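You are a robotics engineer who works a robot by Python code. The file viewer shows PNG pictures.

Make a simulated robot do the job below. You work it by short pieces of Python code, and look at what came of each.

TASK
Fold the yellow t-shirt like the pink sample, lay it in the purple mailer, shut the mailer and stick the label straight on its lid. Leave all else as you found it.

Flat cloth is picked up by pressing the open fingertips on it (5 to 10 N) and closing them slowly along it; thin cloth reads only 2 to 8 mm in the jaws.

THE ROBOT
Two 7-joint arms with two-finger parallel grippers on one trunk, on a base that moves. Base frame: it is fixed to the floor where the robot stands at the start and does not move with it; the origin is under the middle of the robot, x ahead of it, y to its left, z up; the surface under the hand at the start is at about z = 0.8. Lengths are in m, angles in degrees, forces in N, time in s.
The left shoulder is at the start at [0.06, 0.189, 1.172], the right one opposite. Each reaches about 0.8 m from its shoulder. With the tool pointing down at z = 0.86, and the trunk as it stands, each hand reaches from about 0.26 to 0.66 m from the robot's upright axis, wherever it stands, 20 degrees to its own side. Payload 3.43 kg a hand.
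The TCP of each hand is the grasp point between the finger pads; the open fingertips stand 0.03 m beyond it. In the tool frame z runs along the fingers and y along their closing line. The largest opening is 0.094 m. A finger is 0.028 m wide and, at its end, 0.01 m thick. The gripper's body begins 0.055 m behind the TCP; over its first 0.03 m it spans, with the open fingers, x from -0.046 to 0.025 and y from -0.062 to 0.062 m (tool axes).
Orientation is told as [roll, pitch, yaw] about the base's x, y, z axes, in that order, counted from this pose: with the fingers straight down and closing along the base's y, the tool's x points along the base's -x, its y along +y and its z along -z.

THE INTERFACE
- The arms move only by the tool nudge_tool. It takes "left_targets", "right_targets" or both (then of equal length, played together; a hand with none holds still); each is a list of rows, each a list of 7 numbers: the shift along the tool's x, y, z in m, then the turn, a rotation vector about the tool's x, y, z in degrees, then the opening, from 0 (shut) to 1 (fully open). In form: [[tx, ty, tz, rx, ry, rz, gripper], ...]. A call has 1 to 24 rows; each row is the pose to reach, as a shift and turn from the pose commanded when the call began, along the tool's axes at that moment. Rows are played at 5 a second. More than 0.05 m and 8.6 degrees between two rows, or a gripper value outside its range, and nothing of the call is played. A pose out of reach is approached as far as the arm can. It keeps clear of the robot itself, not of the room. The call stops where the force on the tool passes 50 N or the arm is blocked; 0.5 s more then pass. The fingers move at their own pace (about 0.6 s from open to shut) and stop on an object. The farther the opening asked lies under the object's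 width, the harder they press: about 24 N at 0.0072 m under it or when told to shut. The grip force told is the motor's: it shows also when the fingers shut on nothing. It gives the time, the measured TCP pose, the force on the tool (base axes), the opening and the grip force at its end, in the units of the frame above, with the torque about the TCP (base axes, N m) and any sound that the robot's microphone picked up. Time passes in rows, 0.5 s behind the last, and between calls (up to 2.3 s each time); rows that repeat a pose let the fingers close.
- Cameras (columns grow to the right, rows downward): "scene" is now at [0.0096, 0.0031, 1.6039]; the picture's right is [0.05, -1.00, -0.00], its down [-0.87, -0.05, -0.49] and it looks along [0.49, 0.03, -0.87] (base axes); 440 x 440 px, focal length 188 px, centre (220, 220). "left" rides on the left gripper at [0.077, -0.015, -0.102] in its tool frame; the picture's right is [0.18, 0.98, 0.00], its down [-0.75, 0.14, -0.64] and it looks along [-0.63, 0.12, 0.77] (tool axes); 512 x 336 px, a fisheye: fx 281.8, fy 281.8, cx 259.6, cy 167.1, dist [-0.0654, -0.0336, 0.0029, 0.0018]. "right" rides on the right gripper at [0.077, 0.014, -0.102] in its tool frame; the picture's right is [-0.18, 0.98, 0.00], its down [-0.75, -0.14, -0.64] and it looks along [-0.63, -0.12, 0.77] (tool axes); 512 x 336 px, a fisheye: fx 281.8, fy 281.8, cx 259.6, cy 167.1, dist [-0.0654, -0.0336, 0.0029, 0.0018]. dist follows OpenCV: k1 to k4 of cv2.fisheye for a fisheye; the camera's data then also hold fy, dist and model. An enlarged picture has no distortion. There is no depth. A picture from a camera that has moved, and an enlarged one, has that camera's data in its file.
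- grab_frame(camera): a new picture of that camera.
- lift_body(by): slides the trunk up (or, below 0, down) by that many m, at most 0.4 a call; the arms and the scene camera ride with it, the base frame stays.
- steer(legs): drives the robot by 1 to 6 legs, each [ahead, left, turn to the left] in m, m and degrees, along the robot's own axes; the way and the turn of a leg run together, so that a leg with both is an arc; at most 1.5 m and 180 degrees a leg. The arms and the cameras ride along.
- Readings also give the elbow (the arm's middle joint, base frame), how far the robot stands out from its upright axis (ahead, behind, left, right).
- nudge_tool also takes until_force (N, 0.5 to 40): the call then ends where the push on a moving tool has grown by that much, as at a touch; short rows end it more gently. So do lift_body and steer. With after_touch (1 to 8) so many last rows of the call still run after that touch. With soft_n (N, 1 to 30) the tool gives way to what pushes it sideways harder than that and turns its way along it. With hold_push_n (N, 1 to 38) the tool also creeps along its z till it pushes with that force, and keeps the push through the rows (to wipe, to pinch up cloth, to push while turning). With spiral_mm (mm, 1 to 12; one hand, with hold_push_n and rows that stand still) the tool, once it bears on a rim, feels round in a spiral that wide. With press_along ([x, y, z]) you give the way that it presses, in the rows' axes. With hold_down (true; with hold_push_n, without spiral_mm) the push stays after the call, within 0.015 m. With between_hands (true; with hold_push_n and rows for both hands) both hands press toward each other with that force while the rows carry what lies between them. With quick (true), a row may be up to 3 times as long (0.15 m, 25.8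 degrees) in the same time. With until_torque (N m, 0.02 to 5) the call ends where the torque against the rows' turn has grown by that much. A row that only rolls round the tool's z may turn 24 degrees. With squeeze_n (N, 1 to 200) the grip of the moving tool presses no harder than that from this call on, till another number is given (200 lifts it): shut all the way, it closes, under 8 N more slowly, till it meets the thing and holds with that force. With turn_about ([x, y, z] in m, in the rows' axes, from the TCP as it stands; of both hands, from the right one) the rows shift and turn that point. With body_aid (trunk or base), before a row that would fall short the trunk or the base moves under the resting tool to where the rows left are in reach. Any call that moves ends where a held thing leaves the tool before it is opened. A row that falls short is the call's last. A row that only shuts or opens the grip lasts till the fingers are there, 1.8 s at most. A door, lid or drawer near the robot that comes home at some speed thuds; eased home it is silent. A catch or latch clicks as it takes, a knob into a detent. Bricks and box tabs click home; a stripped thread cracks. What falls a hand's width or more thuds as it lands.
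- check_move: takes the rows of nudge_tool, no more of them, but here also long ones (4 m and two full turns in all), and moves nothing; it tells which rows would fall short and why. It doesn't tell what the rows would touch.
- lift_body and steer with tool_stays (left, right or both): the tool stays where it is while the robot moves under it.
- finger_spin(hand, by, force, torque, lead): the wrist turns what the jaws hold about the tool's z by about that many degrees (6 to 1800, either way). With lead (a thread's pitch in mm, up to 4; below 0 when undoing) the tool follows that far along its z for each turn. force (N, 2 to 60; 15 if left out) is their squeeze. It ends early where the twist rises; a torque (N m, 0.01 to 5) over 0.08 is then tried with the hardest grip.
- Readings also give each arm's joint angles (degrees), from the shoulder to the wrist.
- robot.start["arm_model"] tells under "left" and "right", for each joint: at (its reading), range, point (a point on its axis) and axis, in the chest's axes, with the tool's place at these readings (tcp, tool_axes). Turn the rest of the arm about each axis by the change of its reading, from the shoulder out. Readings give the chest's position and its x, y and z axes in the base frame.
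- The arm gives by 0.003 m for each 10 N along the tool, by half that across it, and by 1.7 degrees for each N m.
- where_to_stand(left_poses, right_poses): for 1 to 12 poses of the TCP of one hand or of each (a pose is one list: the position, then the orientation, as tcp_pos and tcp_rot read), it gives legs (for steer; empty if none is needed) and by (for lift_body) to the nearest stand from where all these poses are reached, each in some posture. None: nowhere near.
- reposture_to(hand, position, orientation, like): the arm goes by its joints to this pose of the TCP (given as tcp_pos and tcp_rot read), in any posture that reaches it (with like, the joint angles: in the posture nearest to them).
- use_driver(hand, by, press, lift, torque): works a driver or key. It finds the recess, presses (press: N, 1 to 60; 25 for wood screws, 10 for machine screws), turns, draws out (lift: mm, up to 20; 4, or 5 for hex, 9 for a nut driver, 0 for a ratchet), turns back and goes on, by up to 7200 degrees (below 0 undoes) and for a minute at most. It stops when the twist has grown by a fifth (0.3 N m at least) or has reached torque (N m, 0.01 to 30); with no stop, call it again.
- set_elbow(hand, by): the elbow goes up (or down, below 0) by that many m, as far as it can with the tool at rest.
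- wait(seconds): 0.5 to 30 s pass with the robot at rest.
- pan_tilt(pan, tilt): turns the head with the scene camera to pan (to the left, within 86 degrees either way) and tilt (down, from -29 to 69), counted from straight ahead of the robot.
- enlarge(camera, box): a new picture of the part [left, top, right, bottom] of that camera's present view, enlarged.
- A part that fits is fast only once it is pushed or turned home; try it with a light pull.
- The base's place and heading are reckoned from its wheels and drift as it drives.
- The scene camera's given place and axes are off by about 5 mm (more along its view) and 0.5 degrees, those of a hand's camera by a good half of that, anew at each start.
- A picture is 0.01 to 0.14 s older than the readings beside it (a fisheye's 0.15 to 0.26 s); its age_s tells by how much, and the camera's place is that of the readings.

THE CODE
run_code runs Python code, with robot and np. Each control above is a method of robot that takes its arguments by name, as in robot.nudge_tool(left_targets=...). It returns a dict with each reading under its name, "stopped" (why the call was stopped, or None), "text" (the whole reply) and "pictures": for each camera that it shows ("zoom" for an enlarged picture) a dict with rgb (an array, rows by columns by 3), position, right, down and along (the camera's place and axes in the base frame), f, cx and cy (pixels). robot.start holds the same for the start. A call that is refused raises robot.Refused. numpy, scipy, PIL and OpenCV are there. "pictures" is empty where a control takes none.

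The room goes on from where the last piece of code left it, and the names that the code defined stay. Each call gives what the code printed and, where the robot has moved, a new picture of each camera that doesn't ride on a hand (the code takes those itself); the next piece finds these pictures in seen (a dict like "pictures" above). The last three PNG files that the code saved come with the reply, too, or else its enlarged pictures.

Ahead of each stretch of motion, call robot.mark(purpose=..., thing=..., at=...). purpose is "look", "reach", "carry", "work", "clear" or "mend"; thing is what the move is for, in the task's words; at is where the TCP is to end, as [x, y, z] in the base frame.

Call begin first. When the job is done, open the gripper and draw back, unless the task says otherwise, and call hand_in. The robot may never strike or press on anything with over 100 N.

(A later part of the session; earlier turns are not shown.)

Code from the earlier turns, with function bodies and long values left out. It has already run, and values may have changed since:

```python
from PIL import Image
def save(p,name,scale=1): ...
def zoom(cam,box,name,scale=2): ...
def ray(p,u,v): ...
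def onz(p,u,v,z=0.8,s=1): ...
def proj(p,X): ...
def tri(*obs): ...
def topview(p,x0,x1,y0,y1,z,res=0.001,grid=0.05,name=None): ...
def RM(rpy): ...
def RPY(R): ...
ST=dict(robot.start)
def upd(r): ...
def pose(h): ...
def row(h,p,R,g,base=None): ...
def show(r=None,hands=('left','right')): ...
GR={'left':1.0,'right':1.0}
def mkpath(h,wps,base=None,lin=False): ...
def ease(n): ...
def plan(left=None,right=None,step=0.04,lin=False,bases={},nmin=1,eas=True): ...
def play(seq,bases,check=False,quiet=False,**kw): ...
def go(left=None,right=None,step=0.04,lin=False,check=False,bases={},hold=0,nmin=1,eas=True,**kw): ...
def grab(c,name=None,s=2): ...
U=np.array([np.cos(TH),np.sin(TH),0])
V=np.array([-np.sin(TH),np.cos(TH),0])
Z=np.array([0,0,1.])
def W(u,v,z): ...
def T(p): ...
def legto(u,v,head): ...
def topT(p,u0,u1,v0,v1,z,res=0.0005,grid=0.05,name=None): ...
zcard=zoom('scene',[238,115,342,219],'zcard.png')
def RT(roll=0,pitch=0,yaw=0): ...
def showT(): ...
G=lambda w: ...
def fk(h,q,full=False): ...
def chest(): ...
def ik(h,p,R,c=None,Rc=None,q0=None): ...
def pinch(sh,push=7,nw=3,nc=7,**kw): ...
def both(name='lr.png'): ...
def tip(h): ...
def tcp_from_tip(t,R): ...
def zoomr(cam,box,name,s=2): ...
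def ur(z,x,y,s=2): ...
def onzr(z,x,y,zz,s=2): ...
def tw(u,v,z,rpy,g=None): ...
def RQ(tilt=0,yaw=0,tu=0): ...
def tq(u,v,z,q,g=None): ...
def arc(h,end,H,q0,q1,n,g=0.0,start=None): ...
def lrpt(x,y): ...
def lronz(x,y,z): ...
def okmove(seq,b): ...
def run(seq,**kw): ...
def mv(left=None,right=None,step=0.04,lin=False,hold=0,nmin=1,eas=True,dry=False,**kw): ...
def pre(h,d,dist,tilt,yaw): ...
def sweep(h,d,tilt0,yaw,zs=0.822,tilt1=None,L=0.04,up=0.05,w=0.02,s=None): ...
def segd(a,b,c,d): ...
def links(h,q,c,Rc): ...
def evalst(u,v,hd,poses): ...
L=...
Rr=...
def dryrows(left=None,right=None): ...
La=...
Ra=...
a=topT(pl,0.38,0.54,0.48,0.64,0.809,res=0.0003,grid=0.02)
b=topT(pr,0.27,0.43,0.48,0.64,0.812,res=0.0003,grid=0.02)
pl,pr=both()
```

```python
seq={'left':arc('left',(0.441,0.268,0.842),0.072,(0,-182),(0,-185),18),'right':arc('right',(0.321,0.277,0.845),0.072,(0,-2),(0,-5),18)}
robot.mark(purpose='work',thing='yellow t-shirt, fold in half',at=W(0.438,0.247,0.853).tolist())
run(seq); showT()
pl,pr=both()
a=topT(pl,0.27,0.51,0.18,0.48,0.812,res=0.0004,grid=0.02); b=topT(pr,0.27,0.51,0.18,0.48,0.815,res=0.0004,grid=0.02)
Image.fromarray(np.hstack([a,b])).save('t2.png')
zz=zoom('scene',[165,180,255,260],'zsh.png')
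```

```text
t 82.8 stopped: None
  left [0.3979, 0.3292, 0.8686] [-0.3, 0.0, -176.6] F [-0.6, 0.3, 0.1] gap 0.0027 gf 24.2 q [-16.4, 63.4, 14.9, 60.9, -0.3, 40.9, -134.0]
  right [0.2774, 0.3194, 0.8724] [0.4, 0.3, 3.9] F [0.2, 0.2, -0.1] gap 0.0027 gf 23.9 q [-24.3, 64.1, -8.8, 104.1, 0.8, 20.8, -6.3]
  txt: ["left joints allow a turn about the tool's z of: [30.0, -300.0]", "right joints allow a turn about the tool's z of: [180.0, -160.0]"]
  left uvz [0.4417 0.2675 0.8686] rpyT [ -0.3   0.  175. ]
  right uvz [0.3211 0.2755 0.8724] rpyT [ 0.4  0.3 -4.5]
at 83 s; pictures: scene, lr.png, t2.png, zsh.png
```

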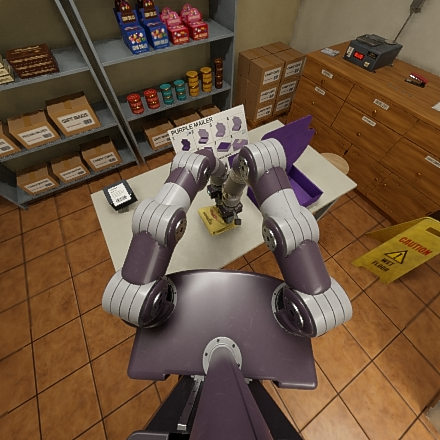

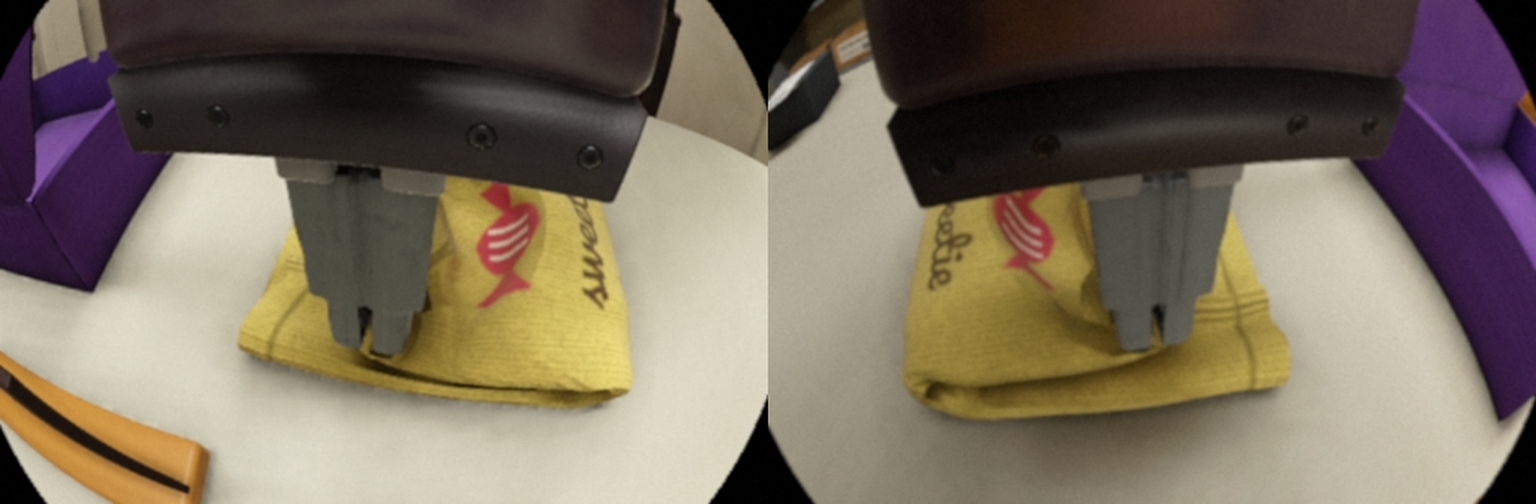

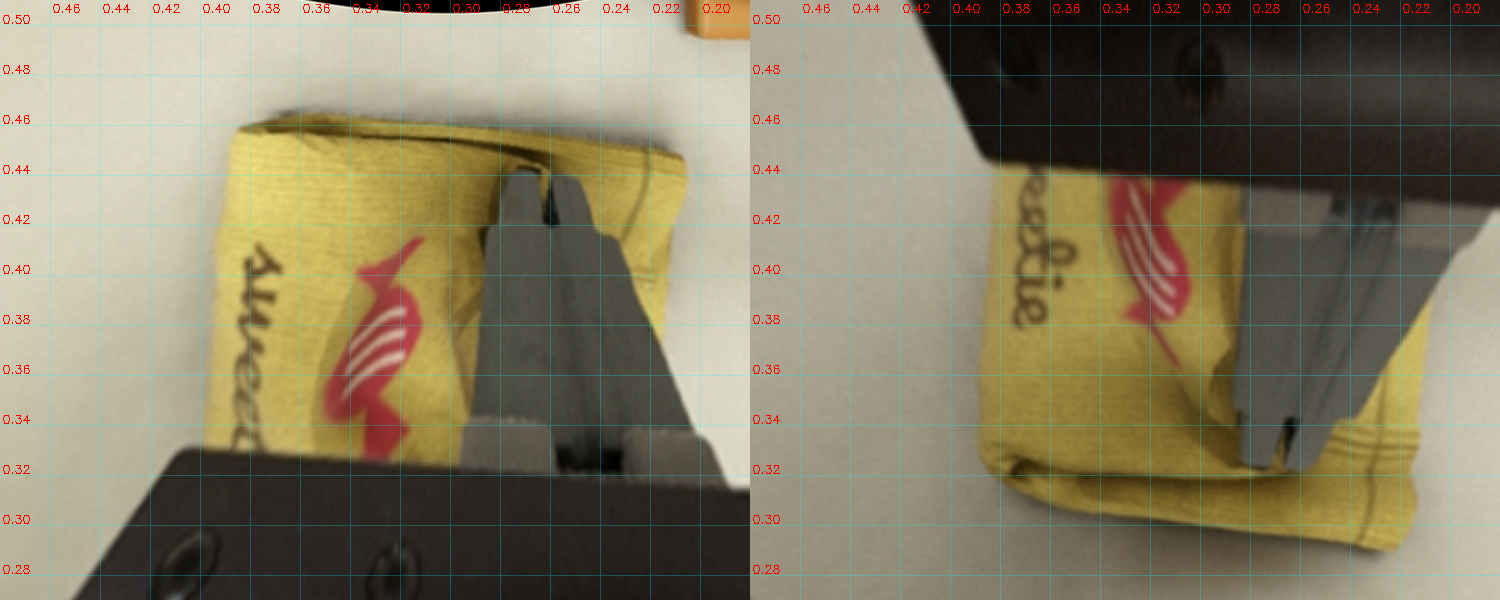

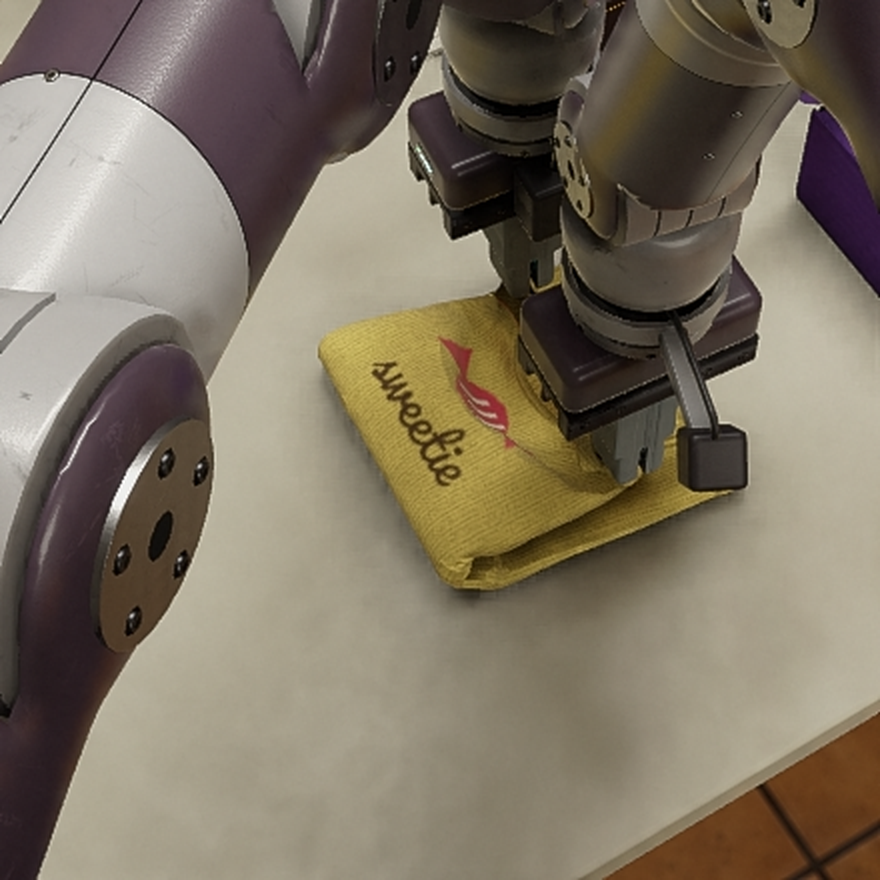

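```python
CAMOFF={}
for h,pic in (('left',pl),('right',pr)):
    p,R=pose(h); CAMOFF[h]={'pos':R.T@(pic['position']-p),**{k:R.T@pic[k] for k in('right','down','along')}}
def campic(h,pos,rpy):
    R=RM(rpy); q=dict(pl if h=='left' else pr); q['position']=np.array(pos)+R@CAMOFF[h]['pos']
    for k in('right','down','along'): q[k]=R@CAMOFF[h][k]
    return q
def ob(pos,rpy,x,y): return (campic('right',pos,rpy),511-(x-768)/1.5,335-y/1.5,1)
X,e=tri(ob([0.3125,0.3117,0.9118],[0.6,-0.5,-83.6],802,213),ob([0.3679,0.3175,0.8516],[15,0.6,-83.6],828,145),ob([0.36,0.3049,0.9013],[-1.4,-0.1,-83.6],836,172)); print('sign top',T(X),e)
def onu(p,x,y,u,s=2):
    o,d=ray(p,x/s,y/s); return T(o+d*(u-o@U)/(d@U))
for u in (0.39,0.41,0.43):
    print(u,[onu(zcard,*q,u) for q in [(470,710),(541,572),(520,812),(720,535)]])
za=zoomr('left',[400,120,512,335],'za.png')
```

```text
sign top [0.5251 0.1855 0.9145] [0.0033, 0.001, 0.0039]
0.39 [array([0.39  , 0.1638, 1.0096]), array([0.39  , 0.1674, 1.1045]), array([0.39  , 0.1111, 0.9265]), array([0.39  , 0.1081, 1.1302])]
0.41 [array([0.41  , 0.1521, 0.9826]), array([0.41  , 0.1558, 1.0819]), array([0.41  , 0.0969, 0.8957]), array([0.41  , 0.0939, 1.1087])]
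0.43 [array([0.43  , 0.1404, 0.9556]), array([0.43  , 0.1443, 1.0592]), array([0.43  , 0.0828, 0.865 ]), array([0.43  , 0.0796, 1.0872])]
at 83 s; pictures: za.png
```

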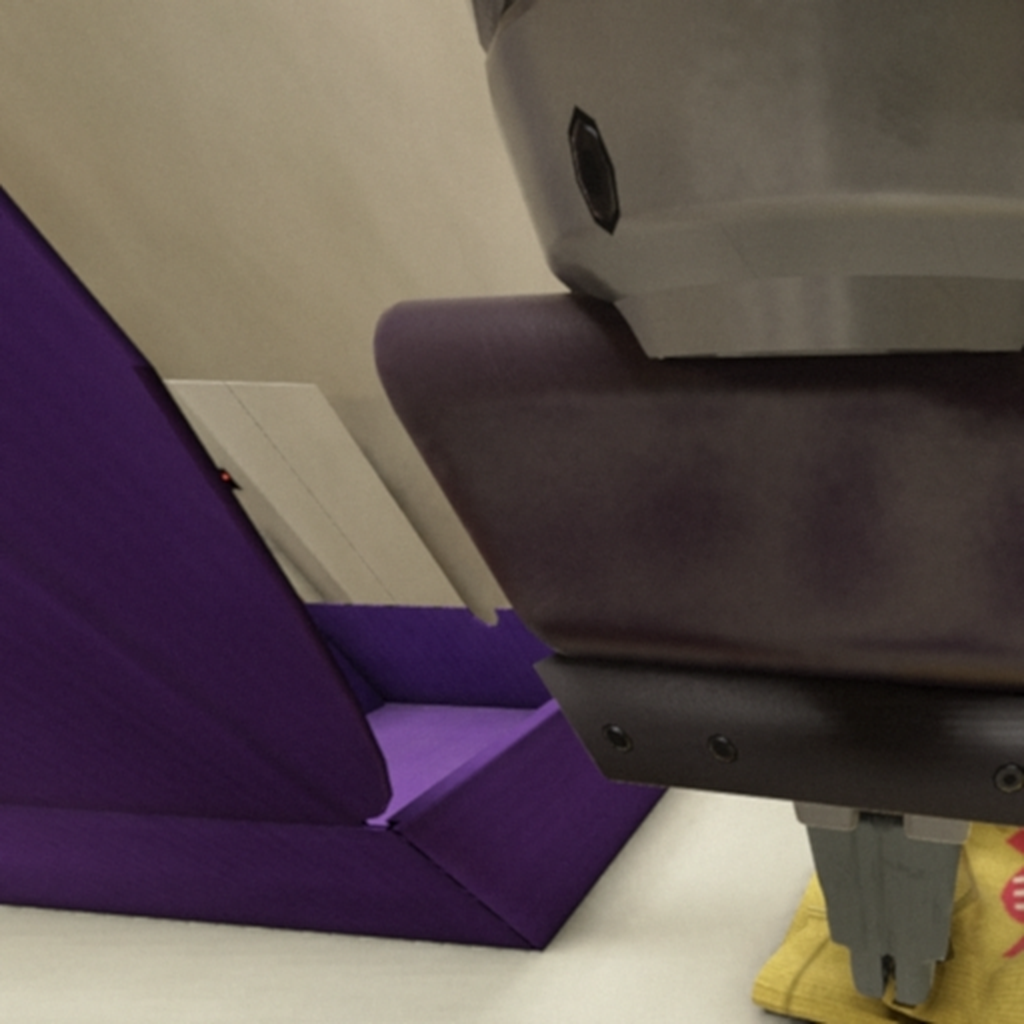

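```python
mv(left=[tq(0.433,0.248,0.836,(0,-185,-1)),tq(0.430,0.237,0.826,(0,-185,-3))],right=[tq(0.311,0.255,0.839,(0,-5,-1)),tq(0.307,0.244,0.829,(0,-5,-3))],step=0.01); showT(); print(pose('left')[1][:,2]@V)
pl,pr=both()
a=topT(pl,0.27,0.51,0.16,0.46,0.812,res=0.0004,grid=0.02); b=topT(pr,0.27,0.51,0.16,0.46,0.815,res=0.0004,grid=0.02)
Image.fromarray(np.hstack([a,b])).save('t2.png')
zz=zoom('scene',[185,185,255,250],'zsh.png')
```

```text
t 84.9 stopped: None
  left [0.39, 0.2987, 0.8565] [3.1, 0.1, -176.5] F [-0.3, 0.6, 0.5] gap 0.0027 gf 23.8 q [-18.6, 66.7, 14.2, 57.5, 3.0, 39.1, -134.3]
  right [0.2682, 0.2889, 0.8593] [-3.4, -0.2, 2.8] F [0.3, 0.4, 0.3] gap 0.0027 gf 24.0 q [-21.8, 64.5, -7.1, 105.1, -11.8, 17.1, 4.3]
  txt: ["left joints allow a turn about the tool's z of: [30.0, -300.0]", "right joints allow a turn about the tool's z of: [170.0, -170.0]"]
  left uvz [0.4295 0.2385 0.8565] rpyT [  3.1   0.1 175.1]
  right uvz [0.3075 0.2466 0.8593] rpyT [-3.4 -0.2 -5.6]
-0.05403003336581311
at 85 s; pictures: scene, lr.png, t2.png, zsh.png
```

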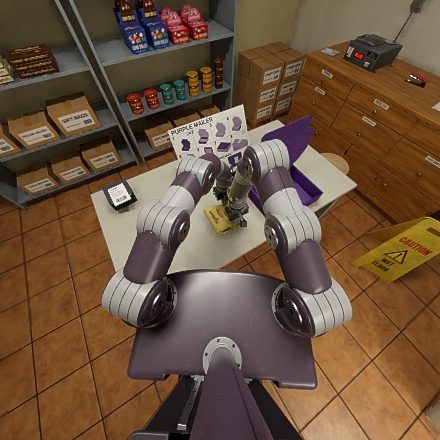

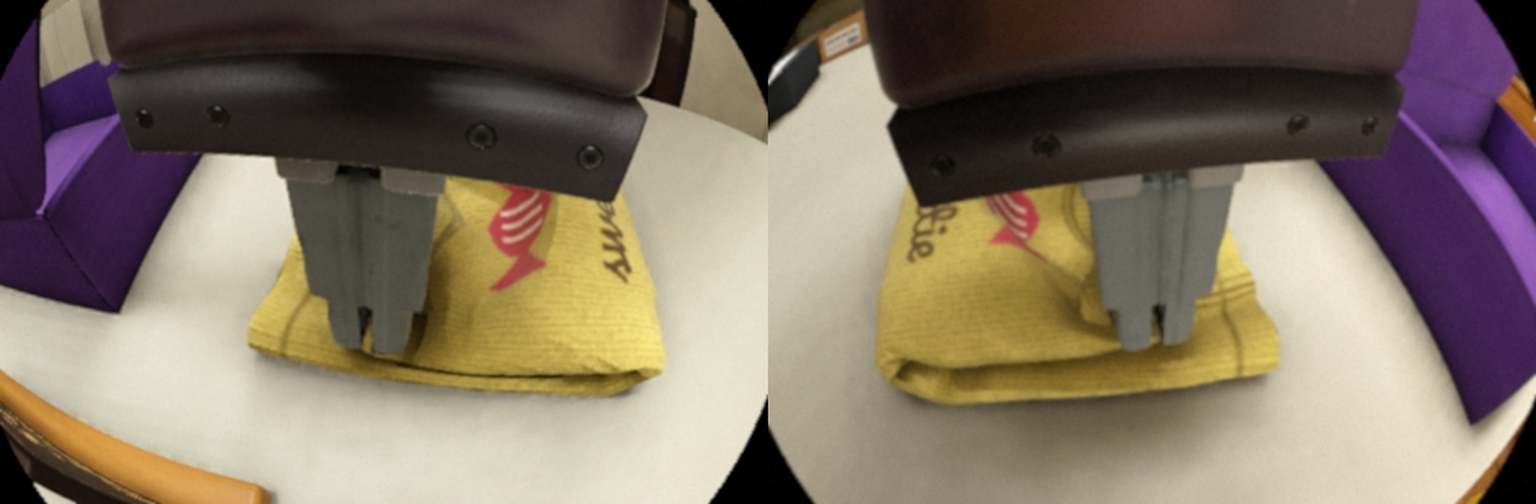

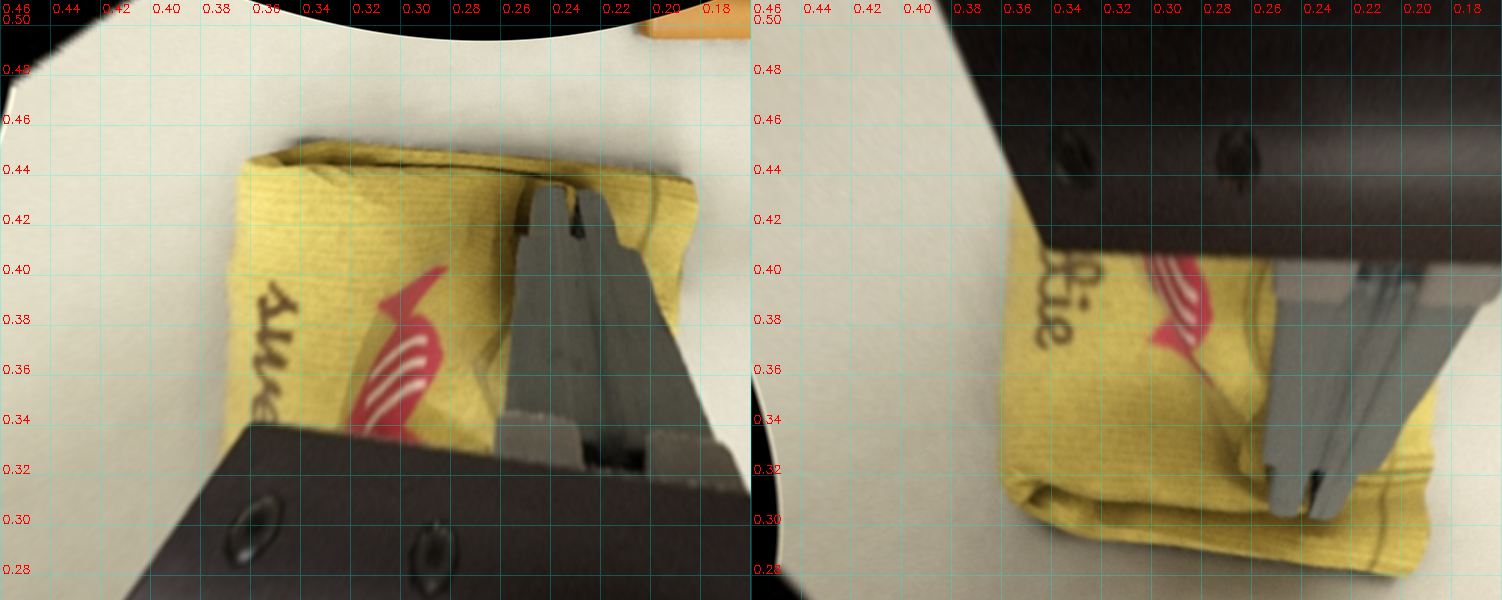

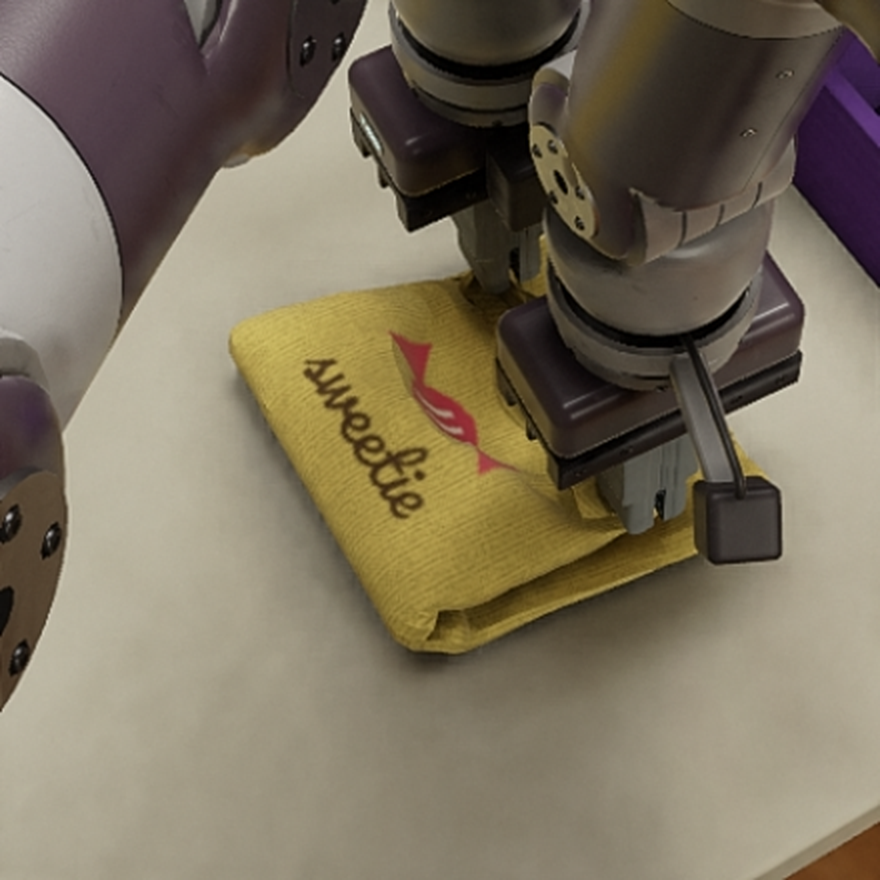

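```python
def rel(h,yaw,zs):
    s=T(tip(h)); out=[]
    for dist,z,tu,g in [(0.003,s[2]+0.001,-4,0.011),(0.008,zs+0.001,-6,0.02),(0.018,zs+0.001,-9,0.02),(0.030,zs,-12,0.02),(0.042,zs,-15,0.02),(0.05,zs+0.009,-16,0.02),(0.048,zs+0.028,-14,0.022),(0.03,zs+0.048,-9,0.025),(0.005,zs+0.06,-4,0.028),(-0.015,zs+0.065,0,0.03)]:
        out.append(tq(s[0]-0.08*dist,s[1]-dist,z,(0,yaw,tu),G(g)))
    return out
seq={'left':rel('left',-185,0.827),'right':rel('right',-5,0.830)}
robot.mark(purpose='clear',thing='yellow t-shirt, collar end',at=seq['left'][-1][0].tolist())
run(seq); showT()
pl,pr=both()
a=topT(pl,0.25,0.49,0.13,0.43,0.815,res=0.0004,grid=0.02); b=topT(pr,0.25,0.49,0.13,0.43,0.818,res=0.0004,grid=0.02)
Image.fromarray(np.hstack([a,b])).save('t2.png')
zz=zoom('scene',[190,185,260,250],'zsh.png')
```

```text
t 87.8 stopped: None
  left [0.3891, 0.3126, 0.9217] [0.0, 0.2, -176.5] F [-0.1, 0.5, 0.0] gap 0.031 gf 0.0 q [-18.4, 56.9, 14.2, 63.5, -0.3, 45.2, -132.0]
  right [0.2667, 0.3015, 0.9248] [0.0, 0.0, 3.7] F [0.2, -0.1, 0.0] gap 0.0305 gf 0.1 q [-21.9, 54.5, -8.0, 109.5, -0.1, 23.8, -7.7]
  txt: ["left joints allow a turn about the tool's z of: [40.0, -300.0]", "right joints allow a turn about the tool's z of: [180.0, -160.0]"]
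  left uvz [0.4306 0.2524 0.9217] rpyT [  0.    0.2 175.1]
  right uvz [0.3079 0.2593 0.9248] rpyT [ 0.   0.  -4.7]
at 88 s; pictures: scene, lr.png, t2.png, zsh.png
```

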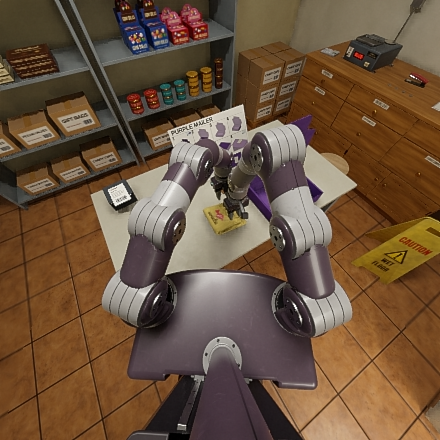

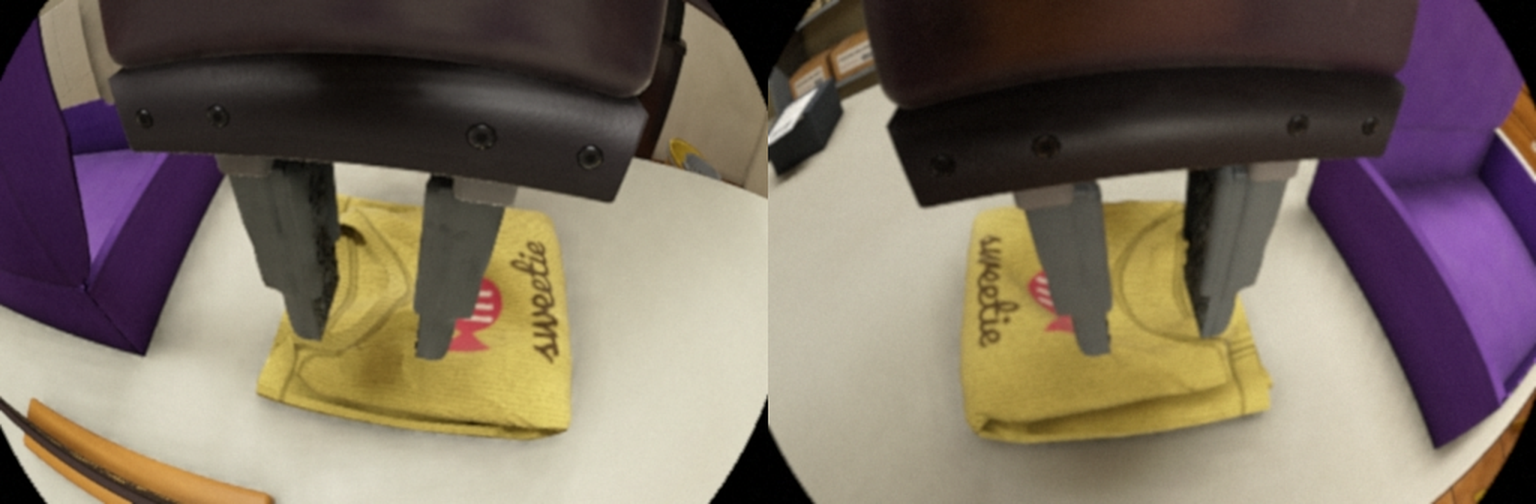

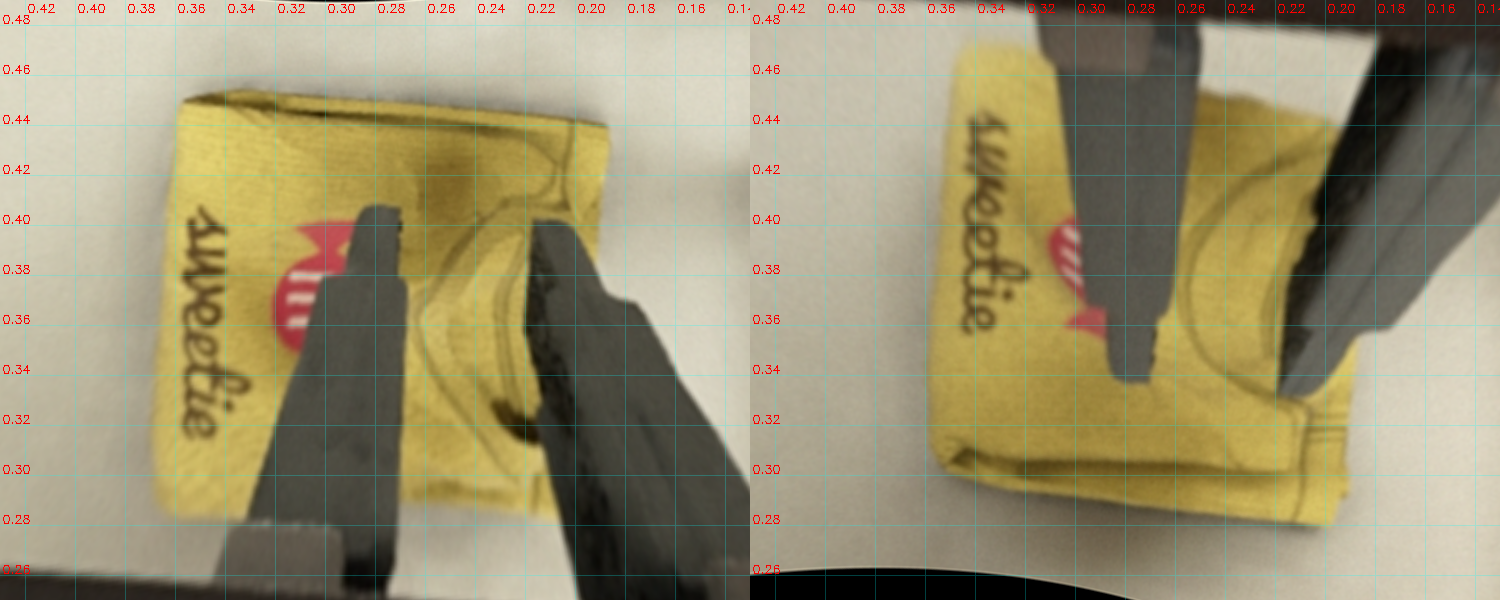

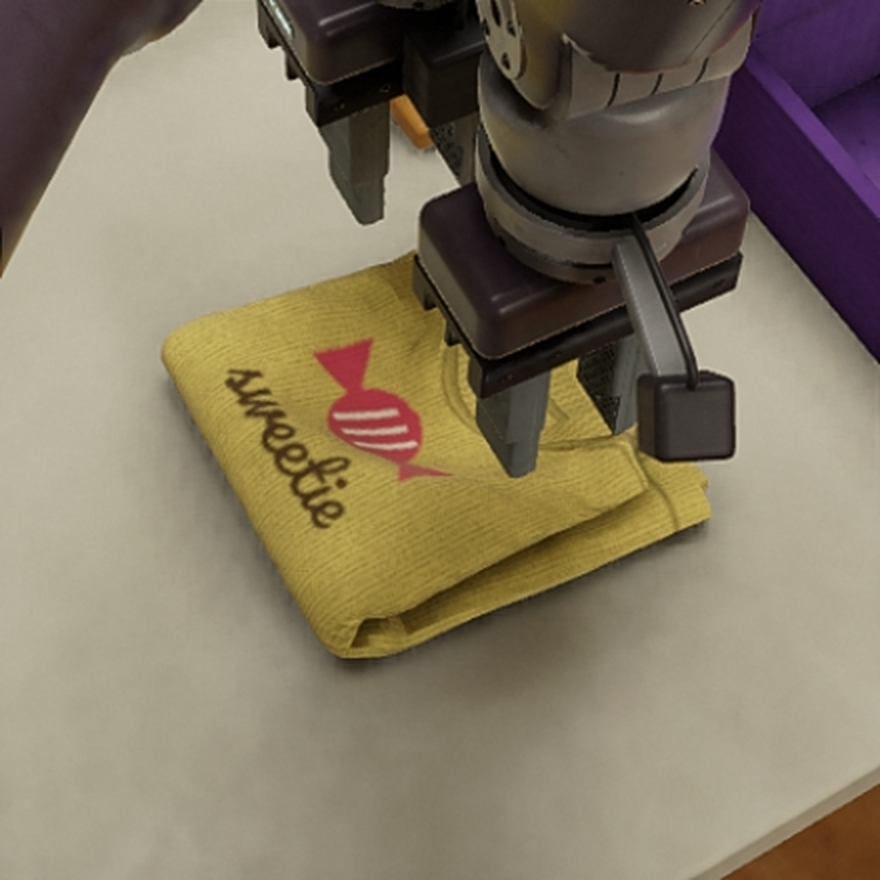

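```python
def relpt(a,l,z):
    x,y,h=ST['robot x, y, heading']; h=np.radians(h); return np.array([x+a*np.cos(h)-l*np.sin(h),y+a*np.sin(h)+l*np.cos(h),z])
hd=ST['robot x, y, heading'][2]-8.4
L=[(W(0.42,0.33,0.925),RQ(0,-130),G(0.035)),(relpt(0.42,0.10,0.925),RQ(0,hd),G(0.042))]
Rr=[(W(0.285,0.25,0.925),RQ(0,hd*0.5),G(0.04)),(relpt(0.405,-0.065,0.925),RQ(0,hd),G(0.045))]
print(T(L[-1][0]),T(Rr[-1][0]),legto(-0.05,0.272,8.4))
robot.mark(purpose='reach',thing='folded yellow t-shirt, both ends',at=W(0.358,0.206,0.838).tolist())
r=mv(left=L,right=Rr)
if r is not None and not r['stopped']:
    r=upd(robot.steer(legs=[legto(-0.05,0.272,8.4)])); print(r['stopped'],r['robot x, y, heading']); showT()
pl,pr=both()
a=topT(pl,0.25,0.49,0.13,0.43,0.810,res=0.0004,grid=0.02); b=topT(pr,0.25,0.49,0.13,0.43,0.813,res=0.0004,grid=0.02)
Image.fromarray(np.hstack([a,b])).save('t2.png')
```

```text
[0.3662 0.3847 0.925 ] [0.2604 0.2572 0.925 ] [0.06772353387472564, -0.2640263595967436, 34.5]
t 92.5 stopped: None
  left [0.3061, 0.4338, 0.9248] [-0.2, 0.0, -26.3] F [0.0, 0.2, 0.1] gap 0.043 gf 0.0 q [-13.8, 30.6, 31.1, 96.7, 0.4, 21.5, 13.1]
  right [0.2207, 0.2924, 0.9245] [0.0, -0.1, -25.8] F [0.5, 0.3, -0.1] gap 0.0445 gf 0.0 q [-19.9, 48.9, -4.1, 119.0, -0.2, 16.0, 20.0]
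  txt: ["left joints allow a turn about the tool's z of: [180.0, -160.0]", "right joints allow a turn about the tool's z of: [150.0, -190.0]"]
None [-0.092, 0.2548, 8.2]
  left uvz [0.3688 0.3653 0.925 ] rpyT [-0.3 -0.  -0.9]
  right uvz [0.3521 0.2009 0.9252] rpyT [-0.1 -0.1 -0.3]
at 95 s; pictures: scene, lr.png, t2.png
```

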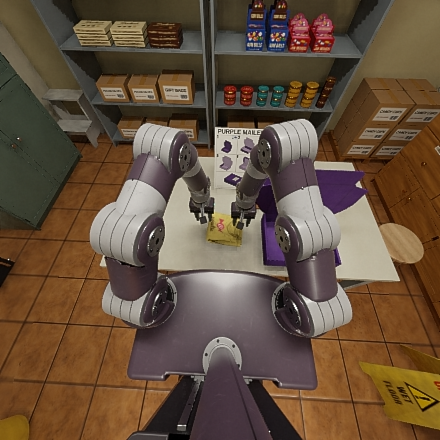

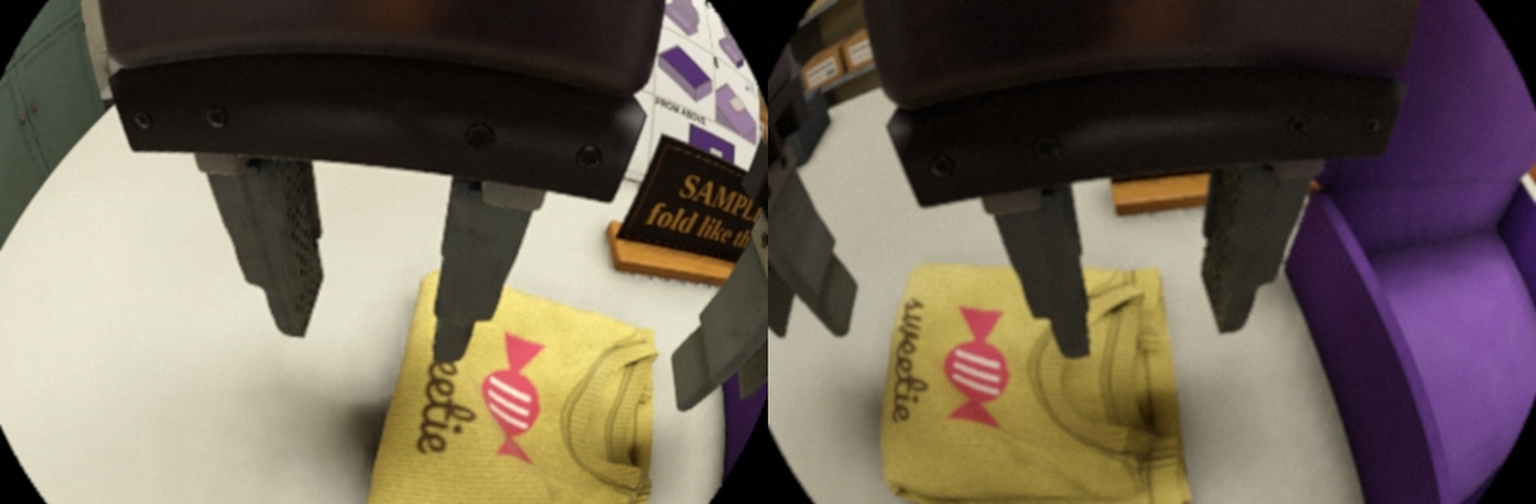

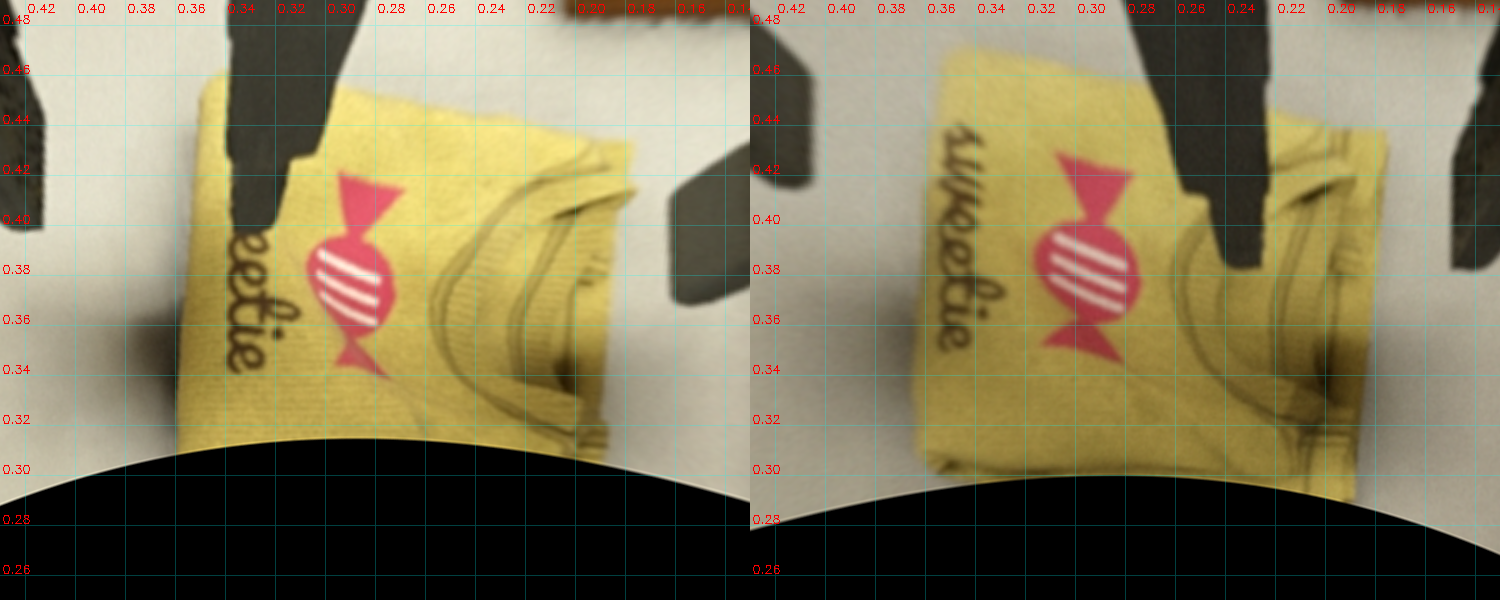

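```python
L=[tq(0.375,0.349,0.855,(0,-4.5,-10),G(0.041)),tq(0.376,0.346,0.811,(0,-4.5,-12),G(0.041))]
Rr=[tq(0.356,0.207,0.855,(0,-4.5,0),G(0.043)),tq(0.357,0.208,0.812,(0,-4.5,0),G(0.043))]
r=mv(left=L,right=Rr,step=0.02); showT()
pl,pr=both('lr0.png')
```

```text
t 96.9 stopped: None
  left [0.3213, 0.4024, 0.8401] [-11.8, -0.7, 4.1] F [-0.5, 0.1, 0.4] gap 0.043 gf 0.0 q [-9.2, 39.5, 44.7, 79.7, 40.3, 18.3, -33.4]
  right [0.3234, 0.2566, 0.8416] [0.0, 0.0, 4.1] F [0.0, -0.4, 0.5] gap 0.0435 gf 0.1 q [-20.7, 61.6, -0.4, 109.9, 0.0, 8.8, 24.6]
  txt: ["left joints allow a turn about the tool's z of: [160.0, -230.0]", "right joints allow a turn about the tool's z of: [150.0, -200.0]"]
  left uvz [0.3766 0.3511 0.8401] rpyT [-11.8  -0.7  -4.3]
  right uvz [0.3574 0.2066 0.8416] rpyT [ 0.   0.  -4.3]
at 97 s; pictures: scene, lr0.png
```

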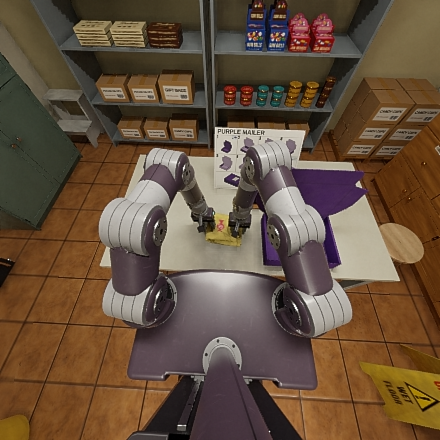

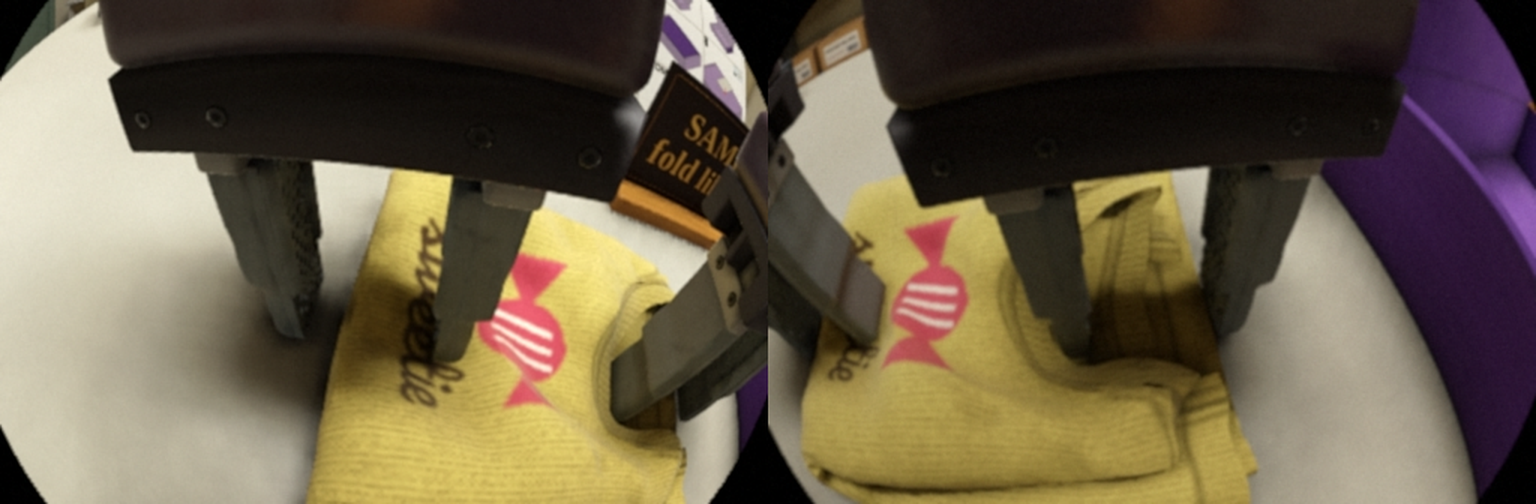

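```python
robot.mark(purpose='work',thing='folded yellow t-shirt, pinch both ends',at=W(0.358,0.223,0.838).tolist())
pinch({'left':-0.016*V-0.001*Z,'right':0.016*V},push=6,nw=3,nc=7)
pl,pr=both()
zz=zoom('scene',[190,200,260,260],'zsh.png')
```

```text
t 99.9 stopped: None
  left [0.3241, 0.3859, 0.8367] [-12.1, -0.9, 4.0] F [-1.4, 1.8, 4.8] gap 0.007 gf 8.3 q [-11.5, 40.8, 44.3, 78.5, 41.2, 18.2, -32.0]
  right [0.321, 0.2722, 0.8393] [0.2, 0.0, 3.8] F [0.2, -1.5, 6.0] gap 0.006 gf 4.5 q [-22.9, 62.5, -0.7, 108.2, 0.9, 9.7, 26.2]
["left joints allow a turn about the tool's z of: [160.0, -230.0]", "right joints allow a turn about the tool's z of: [150.0, -200.0]"]
  left uvz [0.377  0.3344 0.8367] rpyT [-12.1  -0.9  -4.4]
  right uvz [0.3573 0.2224 0.8393] rpyT [ 0.2  0.  -4.6]
at 101 s; pictures: scene, lr.png, zsh.png
```

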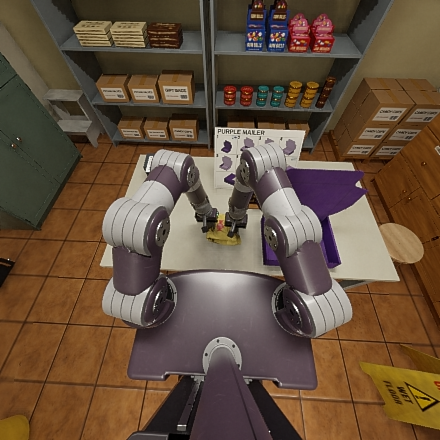

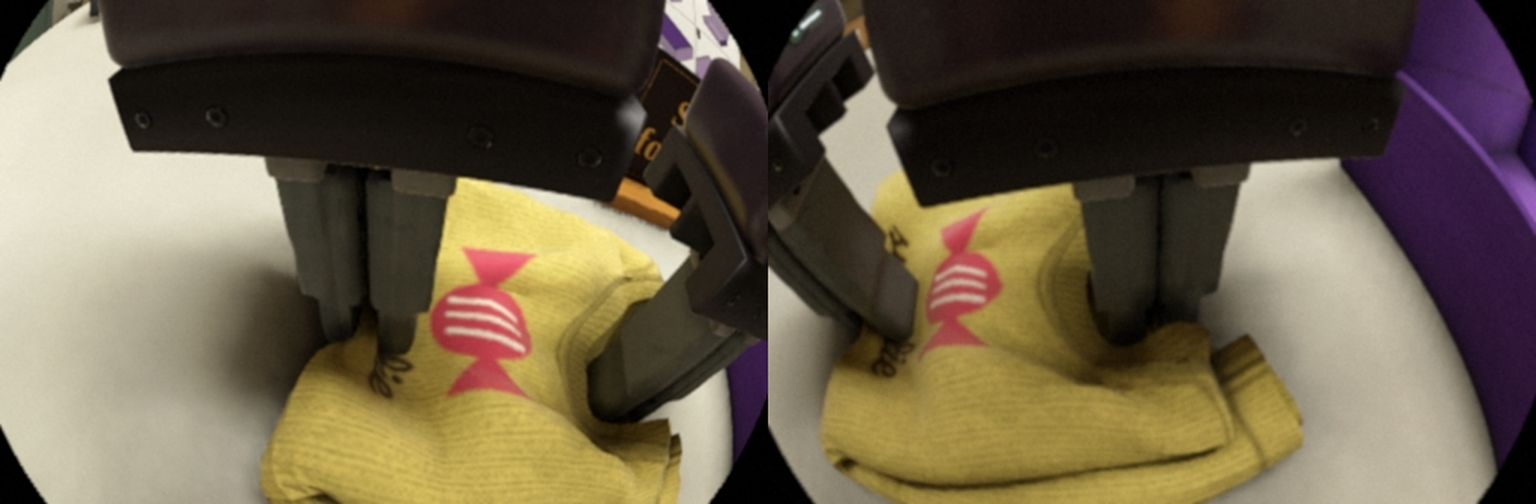

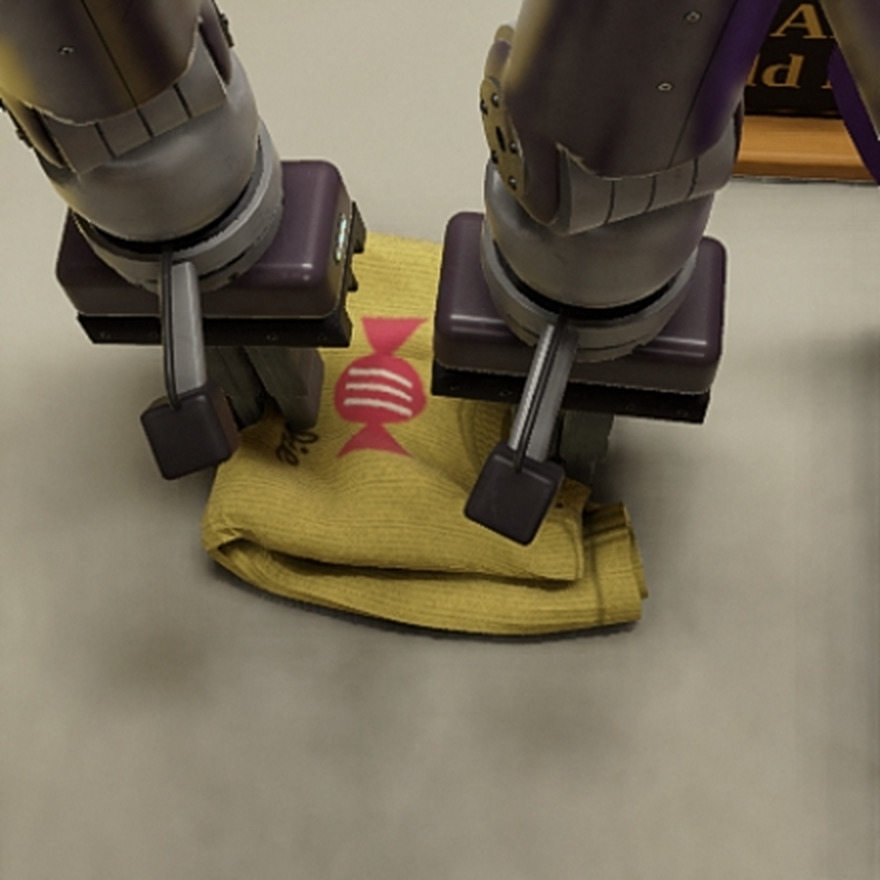

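```python
L=[tq(0.370,0.326,0.85,(0,-4.5,-12)),tq(0.335,0.324,0.925,(0,-2,-12)),tq(0.312,0.324,0.945,(0,0,-12))]
Rr=[tq(0.351,0.223,0.853,(0,-4.5,1)),tq(0.326,0.223,0.928,(0,-2,4)),tq(0.305,0.223,0.948,(0,0,6))]
robot.mark(purpose='carry',thing='folded yellow t-shirt, into the purple mailer',at=W(0.32,-0.11,0.842).tolist())
mv(left=L,right=Rr,step=0.02); showT()
pl,pr=both()
zz=zoom('scene',[180,200,265,275],'zsh.png')
```

```text
t 103.7 stopped: None
  left [0.2601, 0.3719, 0.9721] [-11.8, -0.2, 8.4] F [-0.4, -0.2, 0.0] gap 0.006 gf 5.9 q [-15.1, 13.0, 38.9, 107.2, 33.6, 20.8, -16.0]
  right [0.2699, 0.2625, 0.9754] [5.7, -0.1, 8.4] F [-0.1, -0.1, -0.3] gap 0.0057 gf 3.8 q [-22.8, 34.7, 0.1, 128.5, 20.3, 15.3, 2.9]
  txt: ["left joints allow a turn about the tool's z of: [170.0, -200.0]", "right joints allow a turn about the tool's z of: [170.0, -170.0]"]
  left uvz [0.3116 0.3299 0.9721] rpyT [-11.8  -0.2  -0. ]
  right uvz [0.3054 0.2203 0.9754] rpyT [ 5.7 -0.1 -0. ]
at 104 s; pictures: scene, lr.png, zsh.png
```

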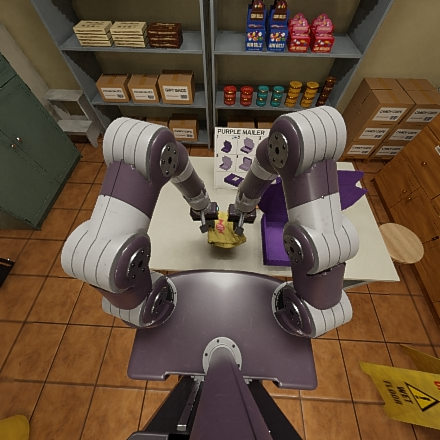

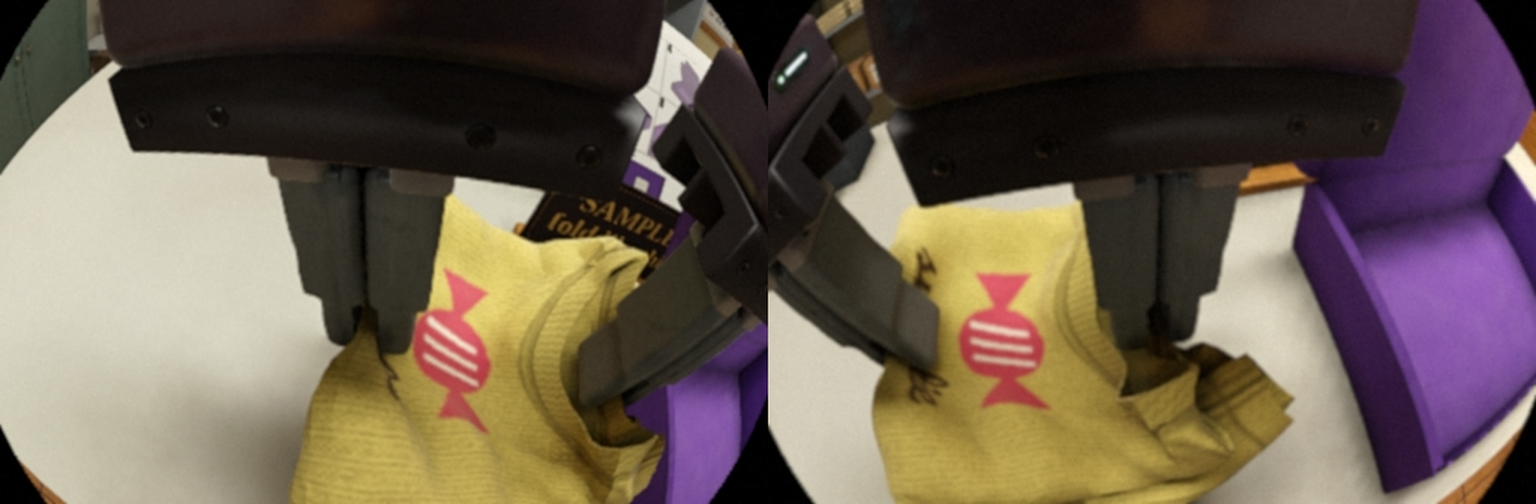

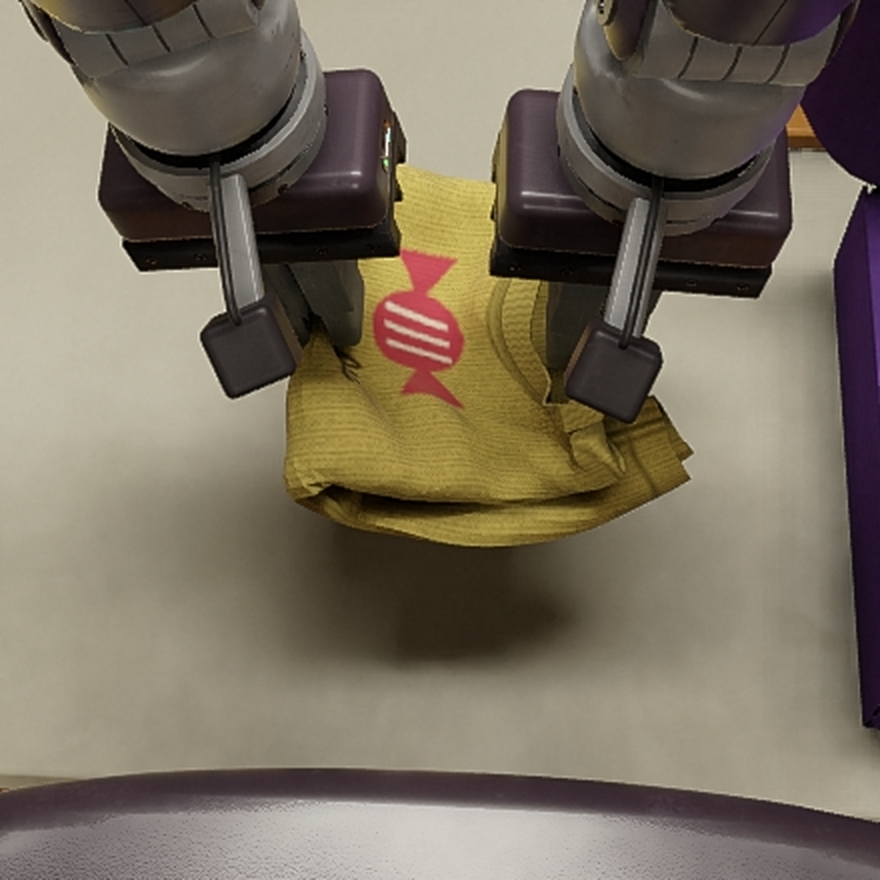

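```python
r=upd(robot.steer(legs=[legto(-0.052,-0.062,8.4)])); print(r['stopped'],r['robot x, y, heading']); showT(); show()
pl,pr=both()
zz=zoom('scene',[170,170,290,285],'zsh.png')
topT(zz,0.15,0.50,-0.26,0.14,0.872,grid=0.02,name='tsh.png');
```

```text
None [-0.0394, -0.0704, 8.2]
  left uvz [ 0.3135 -0.0013  0.9718] rpyT [-11.9  -0.1  -0.1]
  right uvz [ 0.308  -0.1099  0.9759] rpyT [ 5.8  0.  -0. ]
t 106.3 stopped: None
  left [0.3103, 0.0445, 0.9718] [-11.9, -0.1, 8.3] F [-0.2, 0.3, -0.2] gap 0.006 gf 5.8 q [-15.2, 13.0, 38.8, 107.2, 33.5, 20.8, -15.8]
  right [0.3207, -0.0637, 0.9759] [5.8, 0.0, 8.4] F [-0.4, 0.3, -0.6] gap 0.0057 gf 4.2 q [-22.8, 34.7, 0.0, 128.4, 20.6, 15.5, 2.5]
at 107 s; pictures: scene, lr.png, zsh.png, tsh.png
```

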